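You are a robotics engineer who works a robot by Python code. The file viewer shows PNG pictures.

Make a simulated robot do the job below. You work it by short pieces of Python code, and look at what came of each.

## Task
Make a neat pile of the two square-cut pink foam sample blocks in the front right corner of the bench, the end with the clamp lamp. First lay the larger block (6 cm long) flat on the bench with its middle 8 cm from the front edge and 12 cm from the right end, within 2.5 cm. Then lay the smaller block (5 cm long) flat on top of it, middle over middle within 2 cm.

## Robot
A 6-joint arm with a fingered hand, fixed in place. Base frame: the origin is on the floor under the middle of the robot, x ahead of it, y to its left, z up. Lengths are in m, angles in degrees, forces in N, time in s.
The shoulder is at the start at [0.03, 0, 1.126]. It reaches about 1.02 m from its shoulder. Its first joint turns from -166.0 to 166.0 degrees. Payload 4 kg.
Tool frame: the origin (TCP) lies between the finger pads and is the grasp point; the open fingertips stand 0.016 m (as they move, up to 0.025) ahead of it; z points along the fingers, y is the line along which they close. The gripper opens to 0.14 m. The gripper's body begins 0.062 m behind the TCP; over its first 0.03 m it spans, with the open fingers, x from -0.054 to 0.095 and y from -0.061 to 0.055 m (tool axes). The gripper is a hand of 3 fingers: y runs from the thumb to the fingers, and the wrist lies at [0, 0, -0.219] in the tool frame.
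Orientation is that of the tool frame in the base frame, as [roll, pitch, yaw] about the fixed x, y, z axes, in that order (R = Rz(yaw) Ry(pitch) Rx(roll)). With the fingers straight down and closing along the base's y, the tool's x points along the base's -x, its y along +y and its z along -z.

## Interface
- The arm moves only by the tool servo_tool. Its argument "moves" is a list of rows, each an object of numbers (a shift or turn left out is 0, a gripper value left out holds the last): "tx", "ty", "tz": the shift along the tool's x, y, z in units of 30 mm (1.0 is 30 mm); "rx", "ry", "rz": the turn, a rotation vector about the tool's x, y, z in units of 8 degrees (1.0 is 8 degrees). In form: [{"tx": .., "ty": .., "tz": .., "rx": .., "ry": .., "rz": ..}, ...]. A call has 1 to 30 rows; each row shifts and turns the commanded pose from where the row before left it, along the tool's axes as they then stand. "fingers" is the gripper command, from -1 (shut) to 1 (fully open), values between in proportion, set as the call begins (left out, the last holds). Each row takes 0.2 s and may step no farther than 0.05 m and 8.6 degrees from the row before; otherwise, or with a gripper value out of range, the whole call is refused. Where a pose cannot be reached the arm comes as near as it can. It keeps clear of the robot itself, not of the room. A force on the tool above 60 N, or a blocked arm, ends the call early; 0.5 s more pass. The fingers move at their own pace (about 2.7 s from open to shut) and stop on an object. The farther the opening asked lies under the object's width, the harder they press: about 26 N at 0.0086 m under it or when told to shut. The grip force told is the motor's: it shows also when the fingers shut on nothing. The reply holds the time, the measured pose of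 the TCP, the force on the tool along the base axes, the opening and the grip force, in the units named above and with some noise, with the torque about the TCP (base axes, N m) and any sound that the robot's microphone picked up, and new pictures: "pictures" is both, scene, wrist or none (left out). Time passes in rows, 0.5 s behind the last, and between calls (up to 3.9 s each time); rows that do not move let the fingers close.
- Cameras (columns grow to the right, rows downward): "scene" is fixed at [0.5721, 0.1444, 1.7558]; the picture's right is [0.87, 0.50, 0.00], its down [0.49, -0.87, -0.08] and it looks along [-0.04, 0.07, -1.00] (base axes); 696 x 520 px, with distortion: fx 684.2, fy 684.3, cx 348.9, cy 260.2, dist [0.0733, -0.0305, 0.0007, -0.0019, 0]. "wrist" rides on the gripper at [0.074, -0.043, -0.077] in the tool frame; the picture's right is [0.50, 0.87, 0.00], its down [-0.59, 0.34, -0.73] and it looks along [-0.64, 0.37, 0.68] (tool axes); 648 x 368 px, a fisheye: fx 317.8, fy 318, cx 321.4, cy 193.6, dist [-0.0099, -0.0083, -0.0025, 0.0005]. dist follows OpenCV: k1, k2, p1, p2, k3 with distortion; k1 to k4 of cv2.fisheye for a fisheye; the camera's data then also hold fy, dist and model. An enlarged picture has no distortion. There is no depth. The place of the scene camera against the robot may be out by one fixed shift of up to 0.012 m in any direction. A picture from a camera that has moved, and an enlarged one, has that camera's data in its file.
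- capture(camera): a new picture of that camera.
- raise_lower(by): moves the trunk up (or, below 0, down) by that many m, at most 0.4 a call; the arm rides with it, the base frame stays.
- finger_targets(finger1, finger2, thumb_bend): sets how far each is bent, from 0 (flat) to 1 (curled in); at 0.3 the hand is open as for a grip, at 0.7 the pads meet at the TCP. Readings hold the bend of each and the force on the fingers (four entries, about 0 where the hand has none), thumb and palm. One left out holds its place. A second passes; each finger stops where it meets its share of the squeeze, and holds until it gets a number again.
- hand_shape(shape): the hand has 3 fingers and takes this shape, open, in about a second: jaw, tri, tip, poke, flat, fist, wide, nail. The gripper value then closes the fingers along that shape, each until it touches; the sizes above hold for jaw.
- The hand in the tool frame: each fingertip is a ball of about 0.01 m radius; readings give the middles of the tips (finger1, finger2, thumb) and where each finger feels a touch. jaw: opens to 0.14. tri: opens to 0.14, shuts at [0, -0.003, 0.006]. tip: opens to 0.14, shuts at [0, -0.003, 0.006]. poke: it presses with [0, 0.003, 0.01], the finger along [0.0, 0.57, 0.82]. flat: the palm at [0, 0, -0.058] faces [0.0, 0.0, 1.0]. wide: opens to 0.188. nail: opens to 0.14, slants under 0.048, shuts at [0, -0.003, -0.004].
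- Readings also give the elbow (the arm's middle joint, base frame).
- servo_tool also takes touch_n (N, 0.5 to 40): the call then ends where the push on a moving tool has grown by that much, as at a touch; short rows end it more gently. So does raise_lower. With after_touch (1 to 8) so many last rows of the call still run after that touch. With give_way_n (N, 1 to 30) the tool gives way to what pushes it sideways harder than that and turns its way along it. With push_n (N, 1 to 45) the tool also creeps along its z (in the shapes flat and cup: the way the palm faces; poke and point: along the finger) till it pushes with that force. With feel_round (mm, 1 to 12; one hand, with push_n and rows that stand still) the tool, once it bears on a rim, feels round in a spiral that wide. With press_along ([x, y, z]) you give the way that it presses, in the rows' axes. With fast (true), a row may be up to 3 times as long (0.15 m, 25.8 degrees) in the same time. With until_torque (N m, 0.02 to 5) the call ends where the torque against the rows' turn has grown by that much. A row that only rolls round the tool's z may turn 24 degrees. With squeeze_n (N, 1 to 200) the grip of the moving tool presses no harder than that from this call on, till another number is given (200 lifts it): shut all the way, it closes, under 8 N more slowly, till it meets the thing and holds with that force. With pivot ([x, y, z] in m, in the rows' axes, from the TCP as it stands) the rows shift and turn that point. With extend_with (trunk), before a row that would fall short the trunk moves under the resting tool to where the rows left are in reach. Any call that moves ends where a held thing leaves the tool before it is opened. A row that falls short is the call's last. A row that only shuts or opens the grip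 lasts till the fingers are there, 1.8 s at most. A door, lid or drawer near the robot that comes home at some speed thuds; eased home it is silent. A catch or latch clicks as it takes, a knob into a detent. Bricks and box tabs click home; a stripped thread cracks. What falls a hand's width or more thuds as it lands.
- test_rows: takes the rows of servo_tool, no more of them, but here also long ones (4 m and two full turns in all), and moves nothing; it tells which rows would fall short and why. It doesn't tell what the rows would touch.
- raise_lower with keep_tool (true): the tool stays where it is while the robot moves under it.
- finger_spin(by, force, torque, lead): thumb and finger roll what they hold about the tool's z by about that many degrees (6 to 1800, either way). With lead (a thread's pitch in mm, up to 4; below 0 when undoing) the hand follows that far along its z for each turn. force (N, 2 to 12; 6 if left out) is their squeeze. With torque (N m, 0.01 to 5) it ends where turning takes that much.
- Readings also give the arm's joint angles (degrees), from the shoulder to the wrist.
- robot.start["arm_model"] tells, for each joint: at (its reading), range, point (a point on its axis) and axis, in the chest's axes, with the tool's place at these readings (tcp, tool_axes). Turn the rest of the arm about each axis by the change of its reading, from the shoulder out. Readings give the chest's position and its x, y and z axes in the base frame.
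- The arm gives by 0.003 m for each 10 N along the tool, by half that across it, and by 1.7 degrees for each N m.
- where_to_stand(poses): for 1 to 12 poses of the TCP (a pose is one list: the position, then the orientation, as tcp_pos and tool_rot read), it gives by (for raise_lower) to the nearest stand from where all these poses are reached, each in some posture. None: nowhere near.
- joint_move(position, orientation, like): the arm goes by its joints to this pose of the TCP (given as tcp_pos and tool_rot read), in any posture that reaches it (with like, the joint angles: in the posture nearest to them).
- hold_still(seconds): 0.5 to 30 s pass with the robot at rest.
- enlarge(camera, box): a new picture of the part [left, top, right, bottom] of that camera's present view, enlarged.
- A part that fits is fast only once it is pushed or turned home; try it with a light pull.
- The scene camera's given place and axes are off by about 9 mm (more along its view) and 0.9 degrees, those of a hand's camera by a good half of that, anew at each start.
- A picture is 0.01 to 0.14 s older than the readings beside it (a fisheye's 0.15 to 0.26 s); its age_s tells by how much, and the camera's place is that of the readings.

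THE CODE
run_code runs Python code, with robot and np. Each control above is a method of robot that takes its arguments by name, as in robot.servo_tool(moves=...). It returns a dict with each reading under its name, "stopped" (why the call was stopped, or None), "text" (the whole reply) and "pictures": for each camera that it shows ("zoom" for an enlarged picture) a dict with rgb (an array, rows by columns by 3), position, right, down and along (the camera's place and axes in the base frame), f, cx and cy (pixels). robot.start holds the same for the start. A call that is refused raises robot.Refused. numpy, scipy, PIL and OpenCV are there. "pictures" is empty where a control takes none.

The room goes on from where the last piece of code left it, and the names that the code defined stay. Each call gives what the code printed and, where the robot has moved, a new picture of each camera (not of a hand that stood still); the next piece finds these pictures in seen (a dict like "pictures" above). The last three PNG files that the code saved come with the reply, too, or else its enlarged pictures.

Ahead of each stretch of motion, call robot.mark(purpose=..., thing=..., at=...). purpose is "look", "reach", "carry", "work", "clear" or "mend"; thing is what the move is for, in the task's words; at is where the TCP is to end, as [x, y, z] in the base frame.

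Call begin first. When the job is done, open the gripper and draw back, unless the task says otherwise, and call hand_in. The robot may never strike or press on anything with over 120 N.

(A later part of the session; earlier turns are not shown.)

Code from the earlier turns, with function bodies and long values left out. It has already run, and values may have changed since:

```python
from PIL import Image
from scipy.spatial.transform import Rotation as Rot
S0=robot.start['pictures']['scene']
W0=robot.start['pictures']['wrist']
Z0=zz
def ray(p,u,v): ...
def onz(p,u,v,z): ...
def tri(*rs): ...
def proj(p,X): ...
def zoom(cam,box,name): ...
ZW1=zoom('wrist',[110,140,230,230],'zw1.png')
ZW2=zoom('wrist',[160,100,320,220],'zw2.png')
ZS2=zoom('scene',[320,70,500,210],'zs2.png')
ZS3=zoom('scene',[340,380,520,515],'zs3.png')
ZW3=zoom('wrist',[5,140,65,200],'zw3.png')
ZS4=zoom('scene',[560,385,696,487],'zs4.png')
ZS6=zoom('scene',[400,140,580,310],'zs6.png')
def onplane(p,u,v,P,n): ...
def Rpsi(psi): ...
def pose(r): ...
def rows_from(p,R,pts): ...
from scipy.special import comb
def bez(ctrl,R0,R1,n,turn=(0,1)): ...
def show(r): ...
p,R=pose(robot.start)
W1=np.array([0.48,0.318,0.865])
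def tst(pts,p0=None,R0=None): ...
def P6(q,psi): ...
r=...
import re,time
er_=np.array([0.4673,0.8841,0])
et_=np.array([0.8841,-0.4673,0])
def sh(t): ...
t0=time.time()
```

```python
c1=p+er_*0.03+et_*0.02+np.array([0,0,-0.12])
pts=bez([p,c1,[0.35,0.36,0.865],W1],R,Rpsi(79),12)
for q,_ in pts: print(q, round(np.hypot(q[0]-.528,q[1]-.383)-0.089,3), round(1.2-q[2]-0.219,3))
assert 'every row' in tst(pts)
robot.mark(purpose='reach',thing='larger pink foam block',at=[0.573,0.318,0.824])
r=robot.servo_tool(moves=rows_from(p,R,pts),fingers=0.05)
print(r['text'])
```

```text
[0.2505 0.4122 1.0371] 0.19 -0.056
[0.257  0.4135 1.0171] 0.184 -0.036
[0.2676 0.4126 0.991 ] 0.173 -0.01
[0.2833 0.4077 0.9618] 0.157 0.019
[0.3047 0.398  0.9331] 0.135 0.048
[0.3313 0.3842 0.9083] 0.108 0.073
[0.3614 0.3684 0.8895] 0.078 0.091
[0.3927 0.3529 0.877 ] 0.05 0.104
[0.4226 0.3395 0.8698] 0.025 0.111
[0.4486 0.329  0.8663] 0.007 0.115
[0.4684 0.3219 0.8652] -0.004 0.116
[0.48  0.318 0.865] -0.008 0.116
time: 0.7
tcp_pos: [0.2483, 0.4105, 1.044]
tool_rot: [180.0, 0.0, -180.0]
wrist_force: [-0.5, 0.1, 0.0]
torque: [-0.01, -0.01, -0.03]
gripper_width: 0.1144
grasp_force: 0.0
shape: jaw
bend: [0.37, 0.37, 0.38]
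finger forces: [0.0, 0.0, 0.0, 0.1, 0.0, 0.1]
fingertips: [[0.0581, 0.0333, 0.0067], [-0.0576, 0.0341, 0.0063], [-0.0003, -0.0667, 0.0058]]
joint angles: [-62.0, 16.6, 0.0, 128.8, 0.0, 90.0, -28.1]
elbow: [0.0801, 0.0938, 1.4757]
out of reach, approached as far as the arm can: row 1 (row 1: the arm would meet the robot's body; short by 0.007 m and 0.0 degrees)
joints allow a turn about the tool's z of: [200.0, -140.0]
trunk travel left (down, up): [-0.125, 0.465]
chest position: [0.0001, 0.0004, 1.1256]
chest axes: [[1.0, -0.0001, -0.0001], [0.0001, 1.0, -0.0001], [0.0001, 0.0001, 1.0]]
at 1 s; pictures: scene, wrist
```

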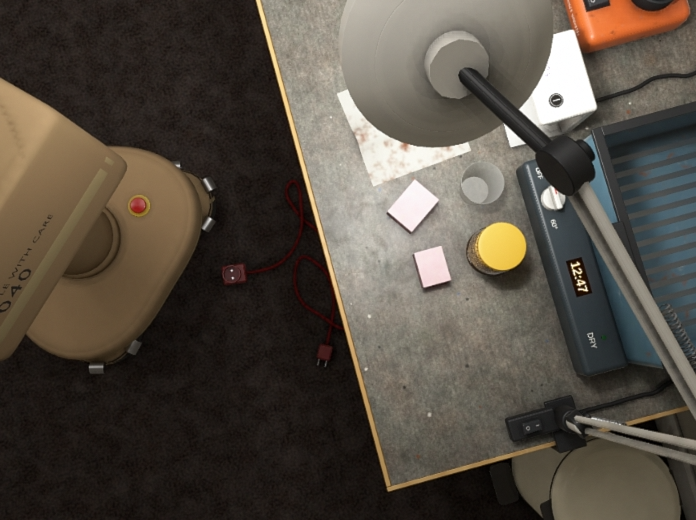

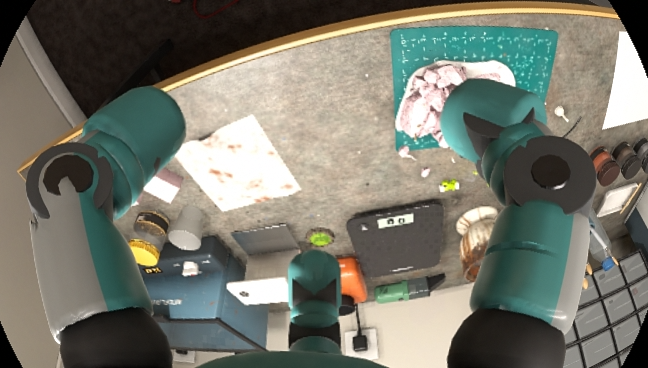

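```python
r=robot.capture(camera='wrist'); print(r['text'])
p,R=np.array([0.2483,0.4105,1.044]),Rpsi(90)
def fine(d,n=30,via=None):
    d=np.array(d,float); pts=[(p+d*(k+1)/n,R) for k in range(n)]
    t=tst(pts); m=re.match(r'would fall short: row ([\d, ]+)',t)
    return m.group(1)[:30] if m else t[:20]
for name,d in[('down',[0,0,-.03]),('up',[0,0,.03]),('out',er_*.03),('in',-er_*.03),('right',et_*.03),('left',-et_*.03),('right.3',et_*.15),('outdown',er_*.02+[0,0,-.02]),('indown',-er_*.02+[0,0,-.02]),('indown2',-er_*.025+[0,0,-.01]),('outup',er_*.02+[0,0,.02])]:
    print(name,fine(d))
```

```text
taken
down every row is in reac
up every row is in reac
out every row is in reac
in every row is in reac
right every row is in reac
left every row is in reac
right.3 2, 3, 4, 5, 6, 7, 8, 9, 10, 11
outdown every row is in reac
indown every row is in reac
indown2 every row is in reac
outup every row is in reac
at 1 s; pictures: scene, wrist
```

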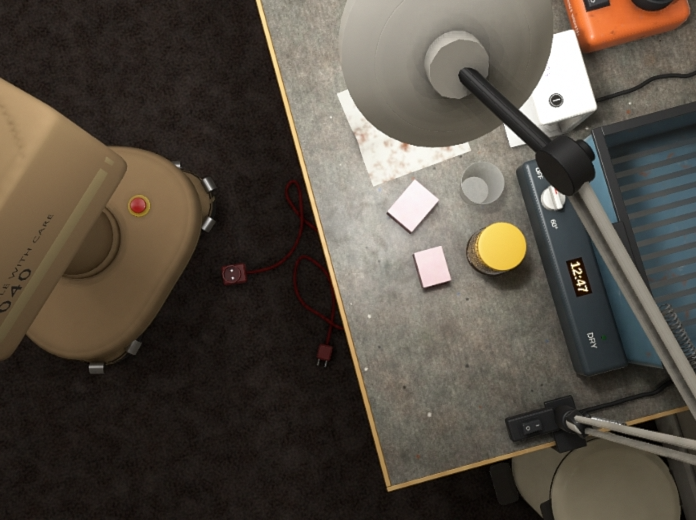

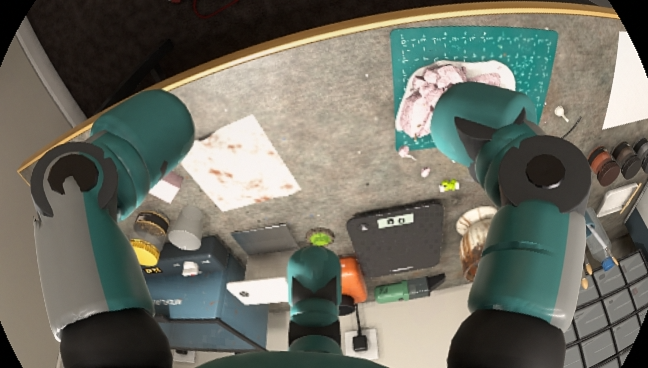

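```python
for dt in(0,0.03):
    print('tangential',dt)
    for dz in(0.02,0,-0.01,-0.02,-0.05,-0.1,-0.18):
        print('%6.2f'%dz,[sh(tst([(p+er_*dr_+et_*dt+np.array([0,0,dz]),R)])) for dr_ in(-0.02,0,0.01,0.02,0.04,0.08,0.15)])
for a in(0.0,0.03,0.06):
  for b in(0.08,0.12):
    for tg in (0,0.02):
      c1=p+er_*a+et_*tg+np.array([0,0,-b])
      print(a,b,tg,[sh(tst(bez([p,c1,[0.35,0.36,0.865],W1],R,Rpsi(79),n))) for n in(9,10,11,12,13,14,20,24,30)])
```

```text
tangential 0
  0.02 ['  ok ', '  ok ', '  ok ', 'B.018', 'B.042', '  ok ', '  ok ']
  0.00 ['  ok ', '  ok ', '  ok ', '  ok ', '  ok ', '  ok ', '  ok ']
 -0.01 ['  ok ', '  ok ', '  ok ', '  ok ', '  ok ', '  ok ', '  ok ']
 -0.02 ['  ok ', '  ok ', '  ok ', '  ok ', '  ok ', '  ok ', '  ok ']
 -0.05 ['B.049', '  ok ', '  ok ', '  ok ', '  ok ', '  ok ', '  ok ']
 -0.10 ['B.1', '  ok ', '  ok ', '  ok ', '  ok ', '  ok ', '  ok ']
 -0.18 ['  ok ', '  ok ', '  ok ', '  ok ', '  ok ', '  ok ', '  ok ']
tangential 0.03
  0.02 ['  ok ', '  ok ', 'B.027', 'B.039', 'B.052', 'B.086', '  ok ']
  0.00 ['  ok ', 'B.027', 'B.03', 'B.034', '  ok ', '  ok ', '  ok ']
 -0.01 ['  ok ', 'B.03', 'B.032', 'B.037', 'B.05', '  ok ', '  ok ']
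 -0.02 ['B.033', 'B.034', 'B.037', '  ok ', '  ok ', '  ok ', '  ok ']
 -0.05 ['B.059', 'B.057', 'B.058', '  ok ', '  ok ', '  ok ', '  ok ']
 -0.10 ['B.104', '  ok ', '  ok ', '  ok ', '  ok ', '  ok ', '  ok ']
 -0.18 ['  ok ', '  ok ', '  ok ', '  ok ', '  ok ', '  ok ', '  ok ']
0.0 0.08 0 ['B.017', 'B.013', 'B.012', '  ok ', '  ok ', '  ok ', 'B.004', '  ok ', 'B.005']
0.0 0.08 0.02 ['B.016', 'B.014', 'B.011', '  ok ', '  ok ', 'B.008', 'B.004', 'B.007', 'B.005']
0.0 0.12 0 ['  ok ', 'B.014', 'B.012', '  ok ', '  ok ', '  ok ', 'B.005', 'B.003', 'B.005']
0.0 0.12 0.02 ['B.017', 'B.014', 'B.012', '  ok ', '  ok ', '  ok ', 'B.004', 'B.007', 'B.005']
0.03 0.08 0 ['  ok ', '  ok ', '  ok ', '  ok ', '  ok ', '  ok ', 'B.004', 'B.004', '  ok ']
0.03 0.08 0.02 ['  ok ', '  ok ', 'B.012', '  ok ', '  ok ', '  ok ', 'B.005', 'B.003', 'B.005']
0.03 0.12 0 ['  ok ', '  ok ', '  ok ', '  ok ', '  ok ', '  ok ', 'B.005', 'B.004', 'B.005']
0.03 0.12 0.02 ['  ok ', '  ok ', 'B.013', '  ok ', '  ok ', '  ok ', 'B.004', 'B.004', 'B.005']
0.06 0.08 0 ['  ok ', '  ok ', '  ok ', '  ok ', '  ok ', '  ok ', '  ok ', 'B.004', '  ok ']
0.06 0.08 0.02 ['  ok ', '  ok ', '  ok ', '  ok ', '  ok ', '  ok ', 'B.005', 'B.003', 'B.005']
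0.06 0.12 0 ['  ok ', '  ok ', '  ok ', '  ok ', '  ok ', '  ok ', '  ok ', 'B.004', '  ok ']
0.06 0.12 0.02 ['  ok ', '  ok ', '  ok ', '  ok ', '  ok ', '  ok ', 'B.005', 'B.004', 'B.005']
at 1 s; pictures: scene, wrist
```

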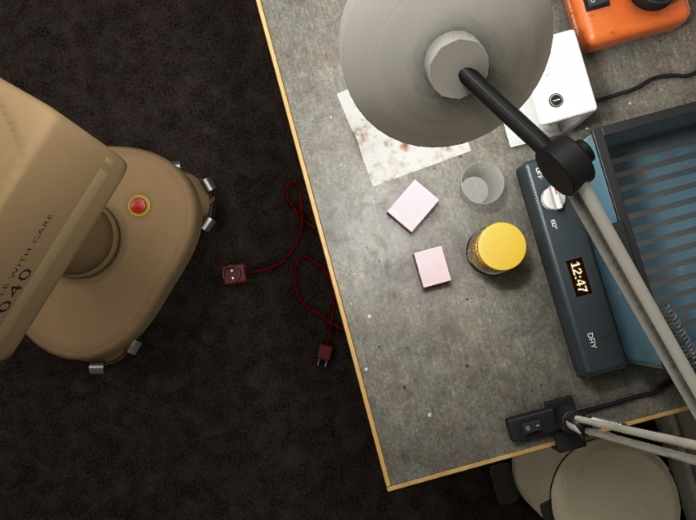

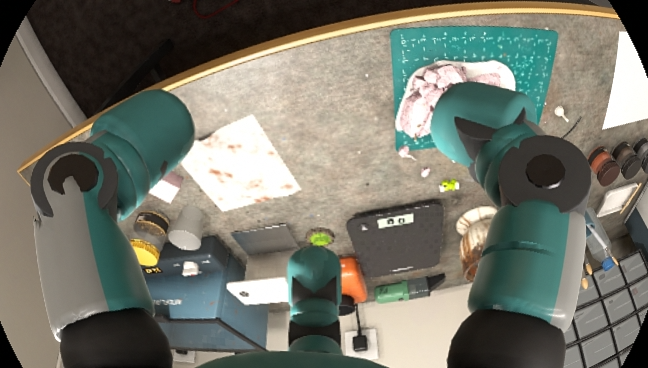

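```python
def bez(ctrl,R0,R1,n,turn=(0,1),v0=0.25,v1=0.25):
    ctrl=np.array(ctrl,float); m=len(ctrl)-1; t=np.linspace(0,1,600)
    B=sum(comb(m,i)*((1-t)**(m-i)*t**i)[:,None]*ctrl[i] for i in range(m+1))
    L=np.r_[0,np.cumsum(np.linalg.norm(np.diff(B,axis=0),axis=1))]
    w=Rot.from_matrix(R0.T@R1).as_rotvec(); pts=[]
    for k in range(1,n+1):
        u=k/n; s=(3*u*u-2*u**3)+v0*(u**3-2*u*u+u)+v1*(u**3-u*u)
        q=np.array([np.interp(s*L[-1],L,B[:,j]) for j in range(3)])
        a=np.clip((s-turn[0])/(turn[1]-turn[0]),0,1)
        pts.append((q,R0@Rot.from_rotvec(w*a).as_matrix()))
    return pts
c1=p+er_*0.06+np.array([0,0,-0.11])
mk=lambda n:bez([p,c1,[0.35,0.36,0.865],W1],R,Rpsi(77),n,turn=(0.15,1),v0=0.65)
print([sh(tst(mk(n))) for n in(10,11,12,13,22,24,26)])
pts=mk(12)
for q,_ in pts: print(q, round(np.hypot(q[0]-.528,q[1]-.383)-0.089,3), round(1.2-q[2]-0.219,3))
if 'every row' in tst(pts) and 'every row' in tst(mk(24)):
    robot.mark(purpose='reach',thing='larger pink foam block',at=[0.573,0.318,0.824])
    r=robot.servo_tool(moves=rows_from(p,R,pts),fingers=0.05)
    print(r['text'])
```

```text
['  ok ', '  ok ', '  ok ', '  ok ', '  ok ', '  ok ', '  ok ']
[0.2539 0.4185 1.0243] 0.187 -0.043
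[0.2633 0.4243 0.9991] 0.179 -0.018
[0.2775 0.4245 0.9706] 0.165 0.01
[0.2968 0.4171 0.9425] 0.145 0.039
[0.3203 0.4035 0.918 ] 0.12 0.063
[0.3466 0.3864 0.8986] 0.092 0.082
[0.3745 0.3686 0.8843] 0.065 0.097
[0.4024 0.3523 0.8747] 0.04 0.106
[0.4286 0.3387 0.869 ] 0.02 0.112
[0.4515 0.3285 0.8662] 0.005 0.115
[0.4692 0.3217 0.8652] -0.004 0.116
[0.48  0.318 0.865] -0.008 0.116
time: 4.3
tcp_pos: [0.4795, 0.3199, 0.8649]
tool_rot: [179.9, 0.1, 167.0]
wrist_force: [0.7, -0.4, -0.1]
torque: [0.01, 0.01, -0.02]
gripper_width: 0.0736
grasp_force: 0.0
shape: jaw
bend: [0.49, 0.49, 0.49]
finger forces: [0.0, 0.0, 0.1, 0.1, 0.0, 0.1]
fingertips: [[0.0412, 0.0246, 0.0061], [-0.0411, 0.0237, 0.0066], [-0.0006, -0.0467, 0.0046]]
joint angles: [-35.4, 48.1, 0.0, 147.6, 0.0, 89.8, -41.6]
elbow: [0.2515, 0.1572, 1.3659]
joints allow a turn about the tool's z of: [210.0, -130.0]
trunk travel left (down, up): [-0.125, 0.465]
chest position: [0.0002, 0.0006, 1.1256]
chest axes: [[1.0, 0.0, -0.0002], [0.0, 1.0, -0.0003], [0.0002, 0.0003, 1.0]]
at 4 s; pictures: scene, wrist
```

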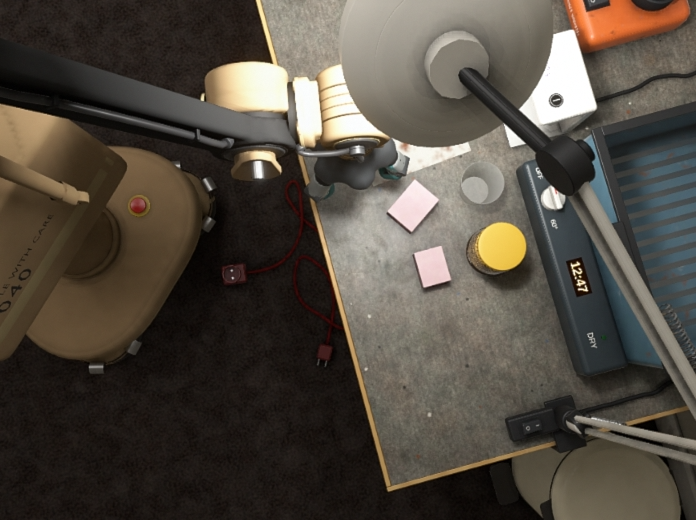

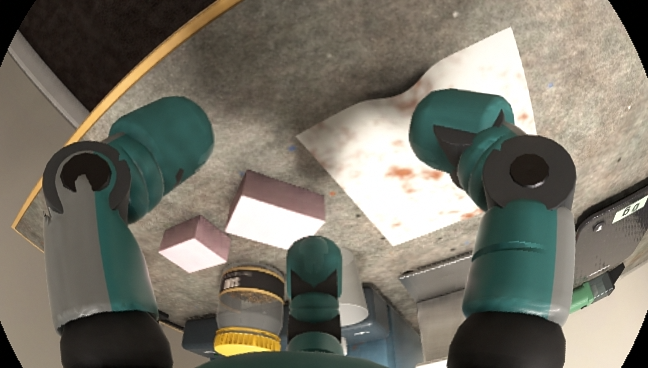

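```python
r1=r; Wb=seen['wrist']; Sb=seen['scene']
ZW4=zoom('wrist',[150,140,340,290],'zw4.png')
ZS7=zoom('scene',[190,30,420,220],'zs7.png')
ZW5=zoom('wrist',[200,220,390,368],'zw5.png')
```

```text
zw4.png (648, 648, 3) {'position': array([0.3984, 0.2946, 0.942 ]), 'right': array([-0.2917,  0.9565,  0.0011]), 'down': array([0.6474, 0.1965, 0.7364]), 'along': array([ 0.7041,  0.2155, -0.6765]), 'f': 946.1, 'cx': 590.8, 'cy': 247.6, 'age_s': 0.224}
zs7.png (517, 696, 3) {'position': array([0.5721, 0.1444, 1.7558]), 'right': array([0.8688, 0.4951, 0.    ]), 'down': array([ 0.4935, -0.8659, -0.0819]), 'along': array([-0.0406,  0.0712, -0.9966]), 'f': 1878.2, 'cx': 467.3, 'cy': 627.0, 'age_s': 0.094}
zw5.png (648, 648, 3) {'position': array([0.3984, 0.2946, 0.942 ]), 'right': array([-0.2917,  0.9565,  0.0011]), 'down': array([0.6474, 0.1965, 0.7364]), 'along': array([ 0.7041,  0.2155, -0.6765]), 'f': 923.8, 'cx': 420.4, 'cy': -16.7, 'age_s': 0.224}
at 4 s; pictures: zw4.png, zs7.png, zw5.png
```

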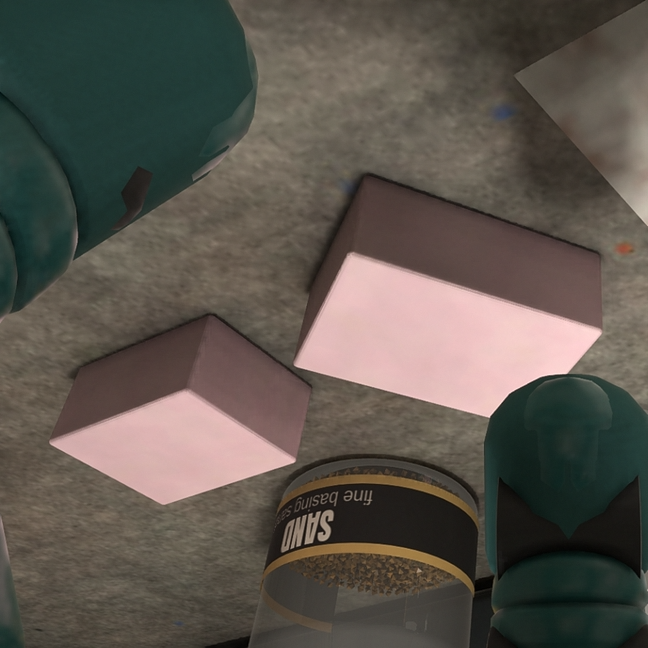

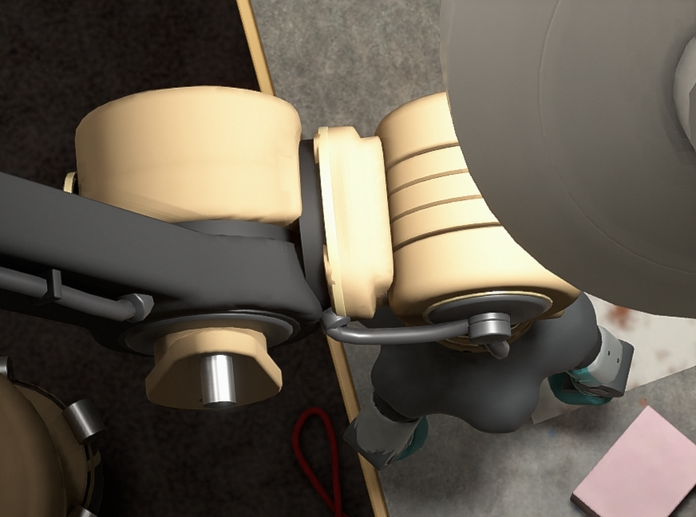

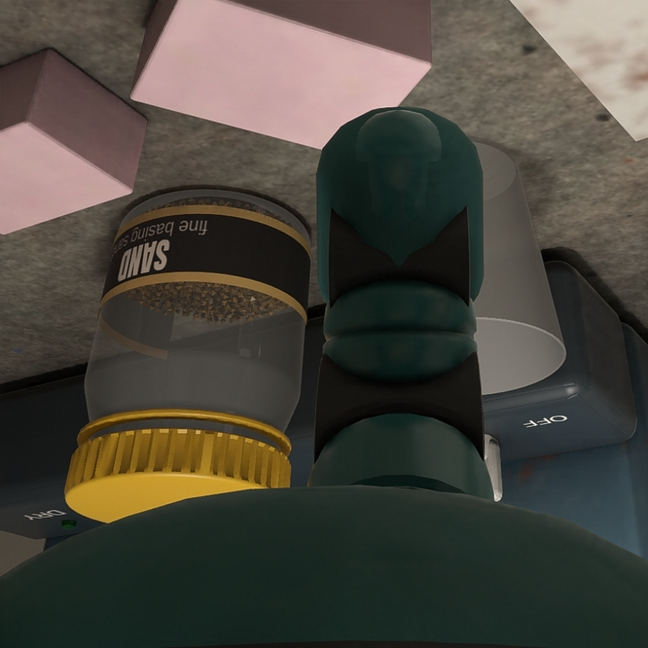

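```python
from scipy.optimize import least_squares
Rt0=pose(robot.start)[1]; Rt1=pose(r1)[1]
for z_ in (ZW1,ZW2,ZW3,W0): z_['Rt']=Rt0
for z_ in (ZW4,ZW5,Wb): z_['Rt']=Rt1
def corr(p_,x):
    q=dict(p_)
    if 'Rt' in p_:
        Rt=p_['Rt']; dp=Rt@x[0:3]; dR=Rot.from_rotvec(Rt@x[3:6])
    else: dp=x[6:9]; dR=Rot.from_rotvec(x[9:12])
    q['position']=np.array(p_['position'])+dp
    for k in('right','down','along'): q[k]=dR.apply(np.array(p_[k],float))
    return q
OBS={ # name:(level,[(pic,u,v)])
'paper1':('f',[(ZS2,212,428),(ZW2,67,290),(ZW4,515,75)]),
'paper2':('f',[(ZS2,77,86),(ZW2,400,168),(Wb,511,27)]),
'paper3':('f',[(ZS2,574,296),(ZW2,291,523),(ZW5,637,140)]),
'white':('b',[(ZS2,54,173),(ZW2,294,146),(Wb,456,14)]),
'blue':('b',[(ZS2,235,441),(ZW2,62,307),(ZW4,503,113)]),
'orange':('b',[(ZS2,360,398),(ZW2,146,396),(ZW4,625,248)]),
'dark':('b',[(ZS2,439,361),(ZW2,203,447),(ZW5,529,48)]),
'dark2':('b',[(ZS2,536,318),(ZW2,264,502),(ZW5,602,117)]),
'A':('L',[(Z0,288,38),(ZW1,414,341),(ZW4,602,330)]),'B':('L',[(Z0,383,118),(ZW1,368,404)]),
'C':('L',[(Z0,274,246),(ZW1,197,332),(ZW4,294,366)]),'D':('L',[(Z0,180,164),(ZW1,237,261),(ZW4,349,252)]),
'Db':('b',[(Z0,175,173),(ZW1,263,214),(ZW4,367,173)]),'Ab':('b',[(ZW1,433,294),(ZW4,601,253)]),
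'a':('S',[(Z0,286,331),(ZW1,118,339),(ZW4,189,389)]),'b':('S',[(Z0,393,301),(ZW1,196,410),(ZW4,297,459)]),
'c':('S',[(Z0,431,437),(ZW4,164,504)]),'d':('S',[(Z0,322,467),(ZW4,50,441)]),
'ab':('b',[(Z0,279,336),(ZW1,146,293),(ZW4,211,314)]),
'corner':('f',[(ZS3,185,427),(ZW3,192,335),(Wb,12,226)]),
'cornerin':('b',[(ZS3,197,405),(ZW3,222,343)]),
}
def BA(OBS):
    names=list(OBS); X0=[tri(*[ray(*o) for o in OBS[n][1]])[0] for n in names]
    def res(x):
        out=list(x[0:3]/0.003)+list(x[3:6]/np.radians(0.35))+list(x[6:9]/0.007)+list(x[9:12]/np.radians(0.55))
        lev={'b':x[12],'L':x[13],'S':x[14]}
        for i,n in enumerate(names):
            X=x[15+3*i:18+3*i]
            if OBS[n][0] in lev: out.append((X[2]-lev[OBS[n][0]])/0.0005)
            for p_,u,v in OBS[n][1]:
                s=0.0022 if 'Rt' in p_ else 0.0007
                out+=list((proj(corr(p_,x),X)-[u,v])/p_['f']/s)
        return np.array(out)
    s=least_squares(res,np.r_[np.zeros(12),.796,.818,.818,np.ravel(X0)],x_scale=0.01,loss='soft_l1')
    cov=np.linalg.inv(s.jac.T@s.jac)
    print('rms',np.sqrt(np.mean(s.fun**2)),'wrist',s.x[:3],np.degrees(s.x[3:6]),'scene',s.x[6:9],np.degrees(s.x[9:12]),'levels',s.x[12:15],np.sqrt(np.diag(cov))[12:18])
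    return s.x,{n:s.x[15+3*i:18+3*i] for i,n in enumerate(names)}
xc,PT=BA(OBS)
for n in PT: print(n,PT[n])
for ks in('ABCD','abcd'):
    b=np.array([PT[k] for k in ks]); print(b.mean(0),[ (round(float(np.linalg.norm(b[(i+1)%4]-b[i])),4),round(float(np.degrees(np.arctan2(*(b[(i+1)%4]-b[i])[[1,0]]))),1)) for i in range(4)])
cW=corr(Wb,xc); p1,R1=pose(r1)
for nm,(u,v),nrm in[('thumb joint',(85,173),np.array([1.,0,0])),('f1 joint',(529,170),np.array([0.5,-0.866,0]))]:
    for off in(0.011,0.014):
        X=onplane(cW,u,v,p1+R1@nrm*off,R1@nrm); t=R1.T@(X-p1); print(nm,off,t,np.sqrt(t[0]**2+t[1]**2-off**2))
# knuckle's outer point from the scene camera
for z_ in(0.88,0.89,0.90):
    print(z_,R1.T@(onz(corr(ZS7,xc),632,368,z_)-p1),R1.T@(onz(corr(ZS7,xc),350,447,z_)-p1))
print('cup',onz(corr(ZS6,xc),303,153,xc[12]),'jar',onz(corr(ZS6,xc),388,322,xc[12]+0.076))
```

```text
rms 0.3052699602426515 wrist [-0.      0.001  -0.0006] [-0.6374  0.1988  0.0455] scene [ 0.0023 -0.0011 -0.004 ] [-0.2533 -0.184   0.3155] levels [0.7876 0.8112 0.8114] [0.0032 0.0032 0.0032 0.003  0.003  0.0033]
paper1 [0.5151 0.3169 0.7876]
paper2 [0.4033 0.4068 0.7877]
paper3 [0.6101 0.4312 0.7875]
white [0.4127 0.3729 0.7877]
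blue [0.5253 0.3168 0.7876]
orange [0.5584 0.3549 0.7875]
dark [0.5775 0.3827 0.7875]
dark2 [0.6018 0.416  0.7875]
A [0.562  0.3495 0.8111]
B [0.6048 0.3414 0.8113]
C [0.5942 0.2834 0.8114]
D [0.5512 0.2916 0.8111]
Db [0.5508 0.2917 0.7876]
Ab [0.5616 0.3496 0.7876]
a [0.6121 0.2597 0.8112]
b [0.6391 0.2872 0.8113]
c [0.6739 0.2525 0.8116]
d [0.6463 0.2249 0.8114]
ab [0.6121 0.2593 0.7878]
corner [ 0.7427 -0.04    0.7863]
cornerin [ 0.7423 -0.0309  0.7875]
[0.578  0.3165 0.8112] [(0.0436, -10.8), (0.0589, -100.3), (0.0438, 169.2), (0.0589, 79.5)]
[0.6428 0.2561 0.8114] [(0.0386, 45.4), (0.049, -44.9), (0.039, -134.9), (0.0488, 134.6)]
thumb joint 0.011 [ 0.011  -0.0691 -0.0338] 0.0690962858998932
thumb joint 0.014 [ 0.014  -0.0678 -0.0359] 0.06777835928036388
f1 joint 0.011 [ 0.0607  0.0224 -0.0317] 0.06377677954963809
f1 joint 0.014 [ 0.0613  0.0192 -0.034 ] 0.06274144809269087
0.88 [-0.0602  0.0409 -0.0149] [ 0.0111 -0.077  -0.0153]
0.89 [-0.0611  0.0387 -0.0249] [ 0.0094 -0.0778 -0.0253]
0.9 [-0.0619  0.0365 -0.0349] [ 0.0077 -0.0786 -0.0353]
cup [0.6431 0.3835 0.7876] jar [0.7048 0.3189 0.8636]
at 4 s; pictures: none, as the robot has not moved
```

```python
def u2(a): return np.array([np.cos(np.radians(a)),np.sin(np.radians(a)),0])
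cL=np.array([PT[k] for k in 'ABCD']).mean(0)
G=cL-0.009*u2(79.4)-0.0015*u2(-10.6); G[2]=0.808
H=G.copy(); H[2]=0.843
p,R=pose(r1)
pts=bez([p,[0.53,0.313,0.862],[G[0]-0.005,G[1],0.858],H],R,Rpsi(74.4),6)
for q,_ in pts: print(q)
print(tst(pts))
robot.mark(purpose='reach',thing='larger pink foam block',at=[float(v) for v in G])
r2=robot.servo_tool(moves=rows_from(p,R,pts))
print(r2['text'])
```

```text
[0.4893 0.3186 0.8643]
[0.5074 0.3161 0.863 ]
[0.5296 0.3132 0.8608]
[0.5517 0.3104 0.8569]
[0.5686 0.3084 0.8503]
[0.5749 0.3079 0.843 ]
every row is in reach
time: 5.9
tcp_pos: [0.574, 0.3069, 0.8433]
tool_rot: [-179.9, -0.3, 164.6]
wrist_force: [0.4, 0.0, 0.4]
torque: [0.0, 0.01, 0.0]
gripper_width: 0.0736
grasp_force: 0.1
shape: jaw
bend: [0.49, 0.49, 0.49]
finger forces: [0.0, 0.0, 0.1, 0.0, 0.0, 0.0]
fingertips: [[0.0412, 0.0246, 0.0061], [-0.0411, 0.0237, 0.0066], [-0.0006, -0.0467, 0.0046]]
joint angles: [-29.4, 57.9, 0.0, 139.7, 0.2, 90.3, -45.2]
elbow: [0.2998, 0.1506, 1.3188]
joints allow a turn about the tool's z of: [210.0, -120.0]
trunk travel left (down, up): [-0.125, 0.465]
chest position: [0.0004, 0.0005, 1.1256]
chest axes: [[1.0, 0.0, -0.0003], [0.0, 1.0, -0.0002], [0.0003, 0.0002, 1.0]]
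at 6 s; pictures: scene, wrist
```

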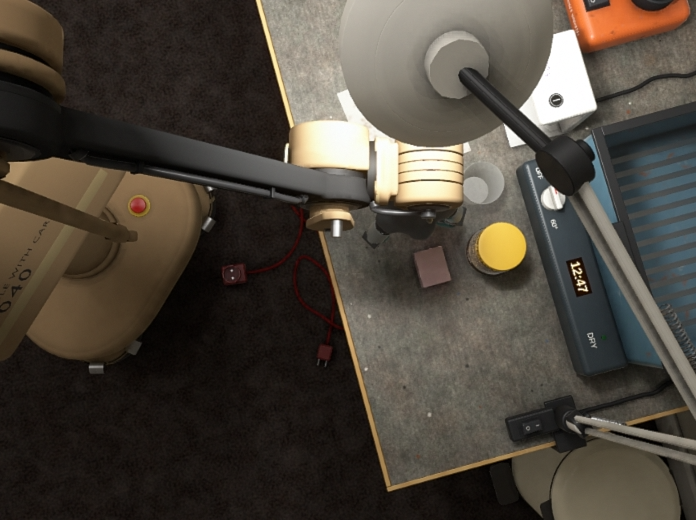

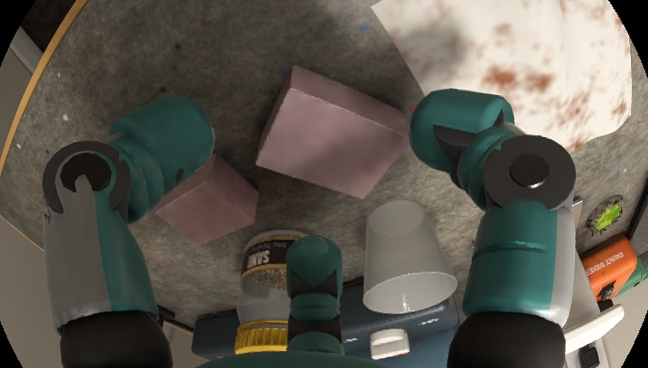

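```python
Wc=seen['wrist']; Wc['Rt']=pose(r2)[1]
def zoomb(cam,box,name,g=0.6):
    z=robot.enlarge(camera=cam,box=box)['pictures']['zoom']; a=z['rgb']/255.; a=np.clip(a/np.percentile(a,99.5),0,1)**g
    Image.fromarray((a*255).astype('uint8')).save(name); print(name,z['f'],z['cx'],z['cy']); return z
ZW6=zoomb('wrist',[245,10,435,205],'zw6.png'); ZW6['Rt']=Wc['Rt']
ZW7=zoomb('wrist',[140,140,300,270],'zw7.png'); ZW7['Rt']=Wc['Rt']
ZW8=zoomb('wrist',[280,180,470,340],'zw8.png'); ZW8['Rt']=Wc['Rt']
for n in ['A','B','C','D','Db','blue','paper1','orange']: print(n,proj(corr(ZW6,xc),PT[n]))
for n in ['a','b','c','d','ab']: print(n,proj(corr(ZW7,xc),PT[n]))
```

```text
zw6.png 887.6 257.6 614.5
zw7.png 1090.5 721.4 277.3
zw8.png 932.7 131.9 91.5
A [526.3993 456.0978]
B [379.7761 629.4806]
C [ 71.4512 533.0119]
D [167.4305 306.8851]
Db [176.8171 227.413 ]
blue [394.5467  90.4928]
paper1 [424.088    4.6139]
orange [534.5355 361.2499]
a [310.9251 237.8062]
b [487.6933 380.0844]
c [274.2194 468.4899]
d [ 84.07   351.1605]
ab [344.5026 131.3072]
at 6 s; pictures: zw6.png, zw7.png, zw8.png
```

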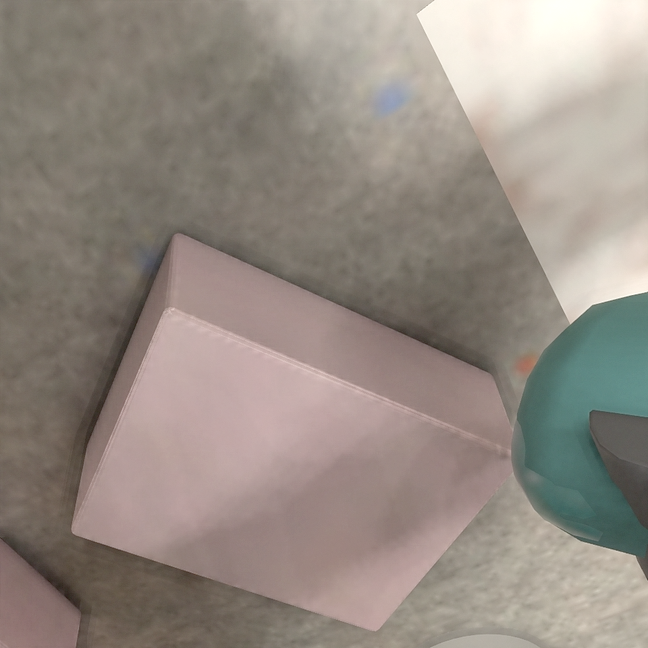

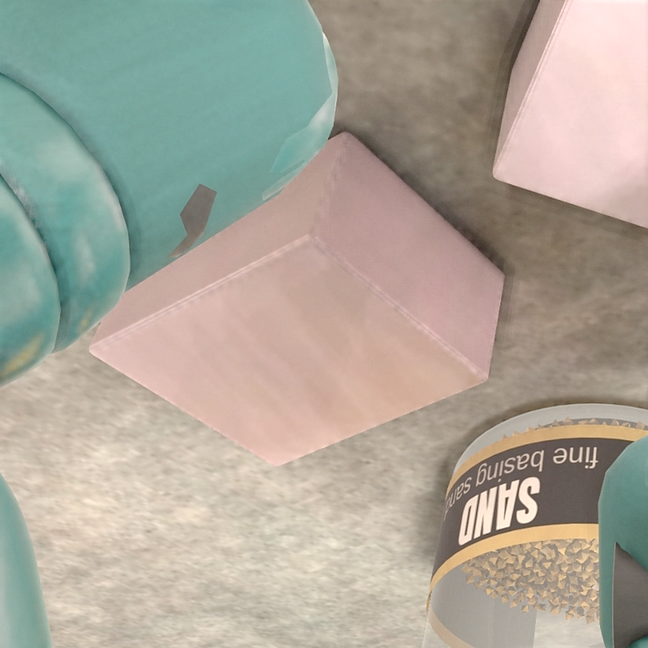

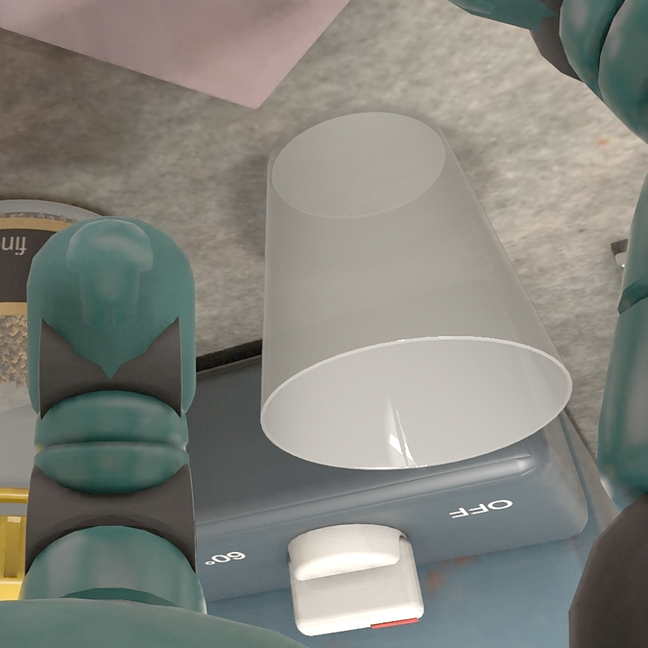

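```python
add={'A':(ZW6,516,456),'B':(ZW6,377,632),'C':(ZW6,71,532),'D':(ZW6,169,309),'Db':(ZW6,175,232),'Ab':(ZW6,492,374),'blue':(ZW6,392,100),'paper1':(ZW6,417,14),'orange':(ZW6,527,365),
'a':(ZW7,311,236),'b':(ZW7,488,379),'c':(ZW7,279,466),'d':(ZW7,88,350),'ab':(ZW7,345,131)}
for n,o in add.items(): OBS[n][1].append(o)
xc,PT=BA(OBS)
for ks in('ABCD','abcd'):
    b=np.array([PT[k] for k in ks]); print(b.mean(0),[ (round(float(np.linalg.norm(b[(i+1)%4]-b[i])),4),round(float(np.degrees(np.arctan2(*(b[(i+1)%4]-b[i])[[1,0]]))),1)) for i in range(4)])
print(PT['corner'])
p2,R2=pose(r2); cW=corr(Wc,xc)
tips=np.array(r2['fingertips'])
for nm,i,px,rad in[('thumb',2,[(175,96),(198,102),(208,114),(214,132),(211,152),(197,172)],np.array([0,-1.,0])),('f1',0,[(450,89),(430,92),(417,104),(409,125),(413,148),(428,165)],np.array([.866,.5,0]))]:
    rs=[ray(cW,*q) for q in px]; rs=[(R2.T@(o-p2),R2.T@d) for o,d in rs]
    print(nm,'dist of outline from tip',[round(float(np.linalg.norm(np.cross(tips[i]-o,d))),4) for o,d in rs])
    s=least_squares(lambda x:[np.linalg.norm(np.cross(rad*x[0]+[0,0,x[1]]-o,d))-x[2] for o,d in rs],[0.05,0,0.012]); print(s.x,s.fun, 'lowest',s.x[1]+s.x[2],'inner',s.x[0]-s.x[2])
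o,d=ray(corr(ZW8,xc),110,216); o=R2.T@(o-p2); d=R2.T@d; print('f2',np.linalg.norm(np.cross(tips[1]-o,d)))
print('cup',onz(corr(ZW8,xc),359,165,xc[12]+.001),onz(corr(ZS6,xc),303,153,xc[12]))
```

```text
rms 0.4494131308789802 wrist [-0.0015 -0.     -0.0003] [-0.545   0.3088  0.0033] scene [ 0.0049 -0.0037 -0.0016] [-0.2223 -0.1658  0.3755] levels [0.7855 0.8093 0.8093] [0.0029 0.0029 0.0029 0.0029 0.0027 0.0029]
[0.5802 0.3151 0.8093] [(0.0438, -10.1), (0.0593, -100.7), (0.044, 168.9), (0.0586, 79.2)]
[0.6453 0.2546 0.8093] [(0.039, 45.5), (0.0491, -44.7), (0.0393, -134.5), (0.049, 134.8)]
[ 0.7459 -0.0427  0.7843]
thumb dist of outline from tip [0.0168, 0.0126, 0.0092, 0.0061, 0.0064, 0.011]
[0.0544 0.0006 0.0137] [-0.0002  0.0003 -0.     -0.0001 -0.0002  0.0001] lowest 0.014283559332742038 inner 0.040663780892763374
f1 dist of outline from tip [0.0156, 0.0147, 0.0131, 0.0117, 0.0113, 0.0119]
[0.0508 0.0055 0.0141] [-0.0001  0.0002 -0.0001 -0.0001  0.      0.    ] lowest 0.01957817664462176 inner 0.03673440488221204
f2 0.007660182511121574
cup [0.6435 0.381  0.7865] [0.6455 0.3826 0.7855]
at 6 s; pictures: none, as the robot has not moved
```

```python
b=np.array([onz(corr(ZW6,xc),*add[k][1:],xc[13]) for k in 'ABCD']); cL=b.mean(0); print(cL)
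G=cL-0.009*u2(79.3)-0.0015*u2(-10.7); G[2]=0.8065; print(G)
p,R=pose(r2)
pts=bez([p,[G[0],G[1],0.83],G],R,Rpsi(74.4),6,v0=0.8,v1=0.4)
print(tst(pts))
robot.mark(purpose='reach',thing='larger pink foam block',at=[float(v) for v in G])
r3=robot.servo_tool(moves=rows_from(p,R,pts),touch_n=4)
print(r3['text'])
```

```text
[0.5802 0.3149 0.8093]
[0.5771 0.3064 0.8065]
every row is in reach
time: 7.9
tcp_pos: [0.5774, 0.3067, 0.8068]
tool_rot: [-179.9, 0.2, 164.0]
wrist_force: [-0.7, 0.4, 0.2]
torque: [-0.01, 0.01, -0.02]
gripper_width: 0.0736
grasp_force: 0.1
shape: jaw
bend: [0.49, 0.49, 0.49]
finger forces: [0.0, 0.0, 0.1, 0.0, 0.0, 0.0]
fingertips: [[0.0412, 0.0246, 0.0061], [-0.0411, 0.0237, 0.0066], [-0.0006, -0.0467, 0.0046]]
joint angles: [-29.2, 62.6, 0.0, 142.7, -0.1, 90.0, -44.8]
elbow: [0.3118, 0.1581, 1.2949]
joints allow a turn about the tool's z of: [210.0, -120.0]
trunk travel left (down, up): [-0.125, 0.465]
chest position: [0.0004, 0.0006, 1.1256]
chest axes: [[1.0, 0.0, -0.0003], [0.0, 1.0, -0.0002], [0.0003, 0.0002, 1.0]]
at 8 s; pictures: scene, wrist
```

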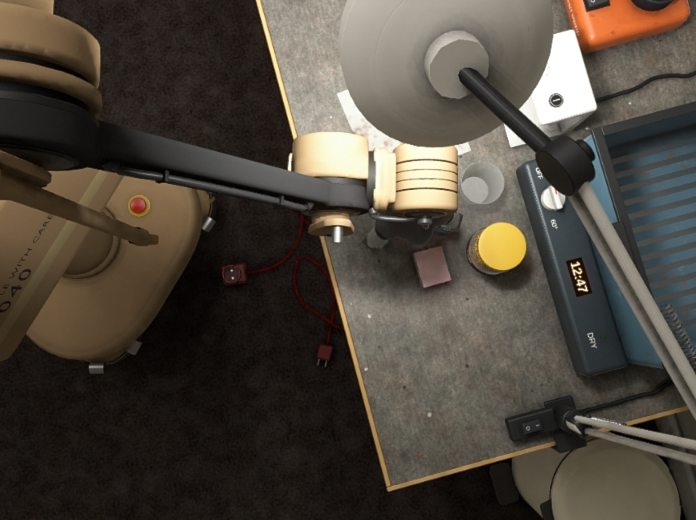

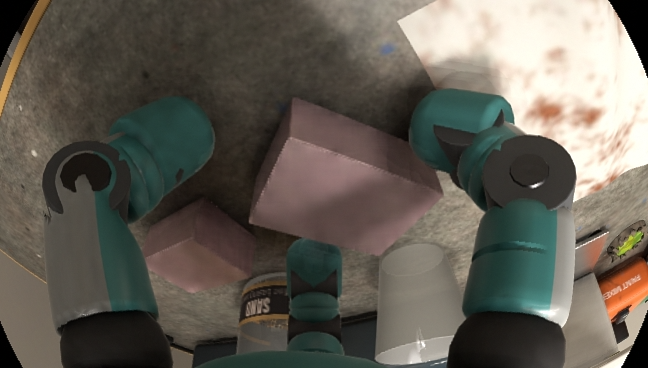

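```python
Wd=seen['wrist']; Wd['Rt']=pose(r3)[1]
ZW9=zoomb('wrist',[240,70,455,275],'zw9.png'); ZW9['Rt']=Wd['Rt']
ZW10=zoomb('wrist',[360,0,480,110],'zw10.png'); ZW10['Rt']=Wd['Rt']
for n in ['A','B','C','D','Db']: print(n,proj(corr(ZW9,xc),PT[n]))
for n in ['blue','paper1']: print(n,proj(corr(ZW10,xc),PT[n]))
```

```text
zw9.png 860.8 238.2 392.9
zw10.png 1242.9 -155.6 982.1
A [584.2146 398.3378]
B [400.8046 567.2064]
C [ 41.7138 476.1539]
D [155.466  246.7109]
Db [164.5213 128.0825]
blue [131.2453 377.6101]
paper1 [187.109  228.8091]
at 8 s; pictures: zw9.png, zw10.png
```

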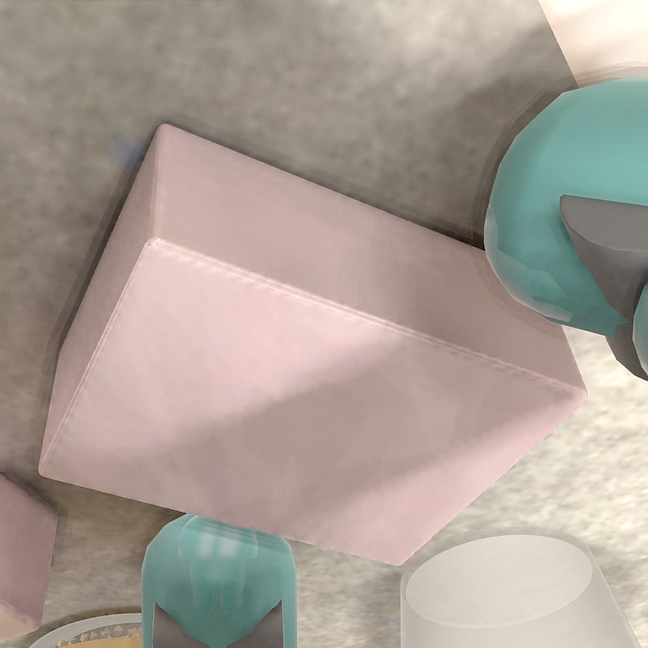

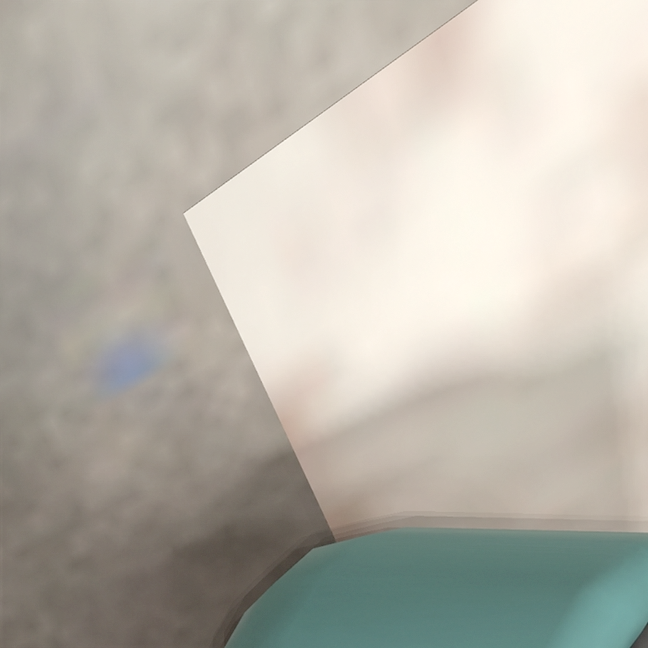

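```python
r4=robot.servo_tool(moves=[{}],fingers=-1,squeeze_n=8)
print(r4['text'])
```

```text
time: 10.2
tcp_pos: [0.5776, 0.3067, 0.8065]
tool_rot: [-179.9, 0.2, 164.0]
wrist_force: [-0.3, 0.3, 0.0]
mean force: [0.14, 0.17, 0.15]
torque: [0.02, 0.01, 0.0]
gripper_width: 0.041
grasp_force: 7.5
shape: jaw
bend: [0.56, 0.57, 0.62]
finger forces: [5.8, 6.3, 0.0, 0.0, 3.2, 0.0]
fingertips: [[0.0304, 0.0185, 0.0048], [-0.0294, 0.0166, 0.0051], [-0.0006, -0.022, 0.0035]]
touch: [[0.0221, 0.0178, 0.0052], [-0.0229, 0.0172, 0.0051], [-0.0007, -0.0128, 0.0039]]
joint angles: [-29.2, 62.7, 0.0, 142.7, -0.1, 90.0, -44.8]
elbow: [0.3118, 0.1581, 1.2949]
joints allow a turn about the tool's z of: [210.0, -120.0]
trunk travel left (down, up): [-0.125, 0.465]
chest position: [0.0003, 0.0005, 1.1256]
chest axes: [[1.0, 0.0, -0.0003], [0.0, 1.0, -0.0002], [0.0003, 0.0002, 1.0]]
at 10 s; pictures: scene, wrist
```

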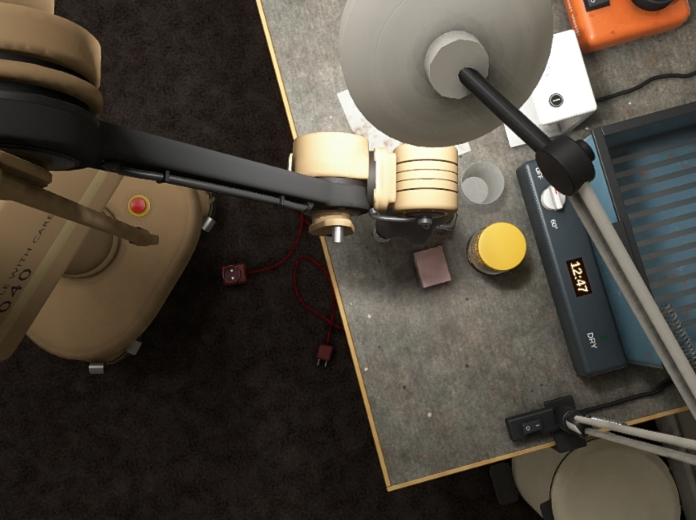

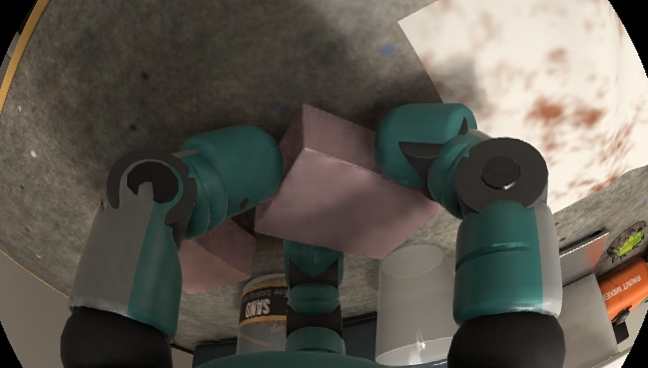

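```python
We=seen['wrist']; We['Rt']=pose(r4)[1]
ZW11=zoomb('wrist',[240,70,455,275],'zw11.png'); ZW11['Rt']=We['Rt']
zb=xc[12]
cS=lambda z_:corr(z_,xc)
C=onz(cS(ZS3),185,427,zb); F=onz(cS(S0),256.5,0,zb); R2_=onz(cS(ZS4),652,124,zb)
ef=(F-C)/np.linalg.norm(F-C); eb=(R2_-C)/np.linalg.norm(R2_-C)
T=C+0.12*ef+0.08*eb; aF=np.degrees(np.arctan2(ef[1],ef[0])); print(C,T,aF,np.degrees(np.arctan2(eb[1],eb[0])))
print('lamp switch box',onz(cS(S0),506,420,zb+0.02),onz(cS(S0),512,441,zb+0.02))
```

```text
zw11.png 860.8 238.2 392.9
[ 0.7456 -0.0425  0.7855] [0.717  0.099  0.7855] 135.10440002474616 45.1997705004236
lamp switch box [0.8343 0.1232 0.8055] [0.8546 0.1029 0.8055]
at 10 s; pictures: zw11.png
```

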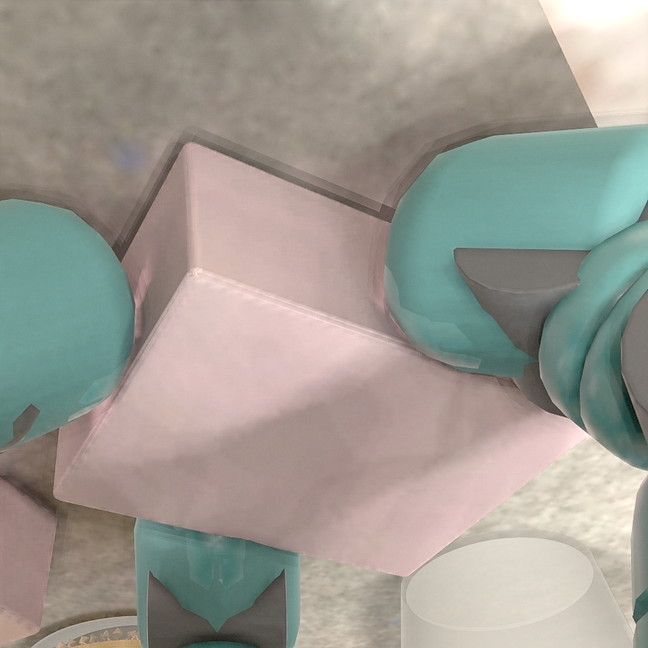

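```python
def fitbox(pic,obs,dims,x0,lines=()):
    pc=corr(pic,xc); h=np.array(dims)/2
    def cor(x,s): return x[:3]+Rot.from_rotvec(x[3:]).apply(h*np.array(s))
    def res(x):
        o=[]
        for s,uv in obs: o+=list(proj(pc,cor(x,s))-uv)
        for s1,s2,uv in lines:
            a,b=proj(pc,cor(x,s1)),proj(pc,cor(x,s2)); d=(b-a)/np.linalg.norm(b-a); e=np.array(uv)-a; o.append(d[0]*e[1]-d[1]*e[0])
        return o
    s=least_squares(res,x0,x_scale=[.001]*3+[.02]*3); Rb=Rot.from_rotvec(s.x[3:])
    print('centre',s.x[:3],'rpy',Rb.as_euler('xyz',degrees=True),'res',np.round(s.fun,1)); return s.x[:3],Rb.as_matrix()
dL=(0.059,0.044,0.0238)
# box x = long axis (toward A/B), y = toward A/D
x0=np.r_[0.58,0.315,0.797,0,0,np.radians(79)]
fitbox(ZW9,[((-1,1,1),(152,241)),((-1,1,-1),(163,123)),((-1,-1,1),(38,472)),((1,-1,1),(401,567)),((1,1,1),(588,393))],dL,x0)
cb,Rb=fitbox(ZW11,[((-1,1,1),(194,270)),((-1,1,-1),(187,141)),((-1,-1,1),(54,497)),((1,-1,1),(408,577))],dL,x0,
  lines=[((1,-1,1),(1,1,1),(583,436)),((-1,1,1),(1,1,1),(400,342)),((-1,1,-1),(1,1,-1),(385,221))])
p4,R4=pose(r4); offL=R4.T@(cb-p4); RbL=R4.T@Rb; print(offL,RbL)
```

```text
centre [0.5794 0.3147 0.7977] rpy [-0.5314 -0.0489 79.2957] res [-0.4 -1.8 -0.6 -0.1  1.9  1.9 -1.1 -1.5  0.2  1.8]
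centre [0.5797 0.3171 0.8001] rpy [-0.3153  3.4144 76.6379] res [-0.5 -0.3  0.6 -0.7  0.5  0.8 -0.3 -0.6 -0.2 -0.1 -0.7]
[0.0009 0.0106 0.0064] [[ 0.0462  0.9989  0.0048]
 [ 0.9973 -0.0463  0.0575]
 [ 0.0577  0.0021 -0.9983]]
at 10 s; pictures: none, as the robot has not moved
```

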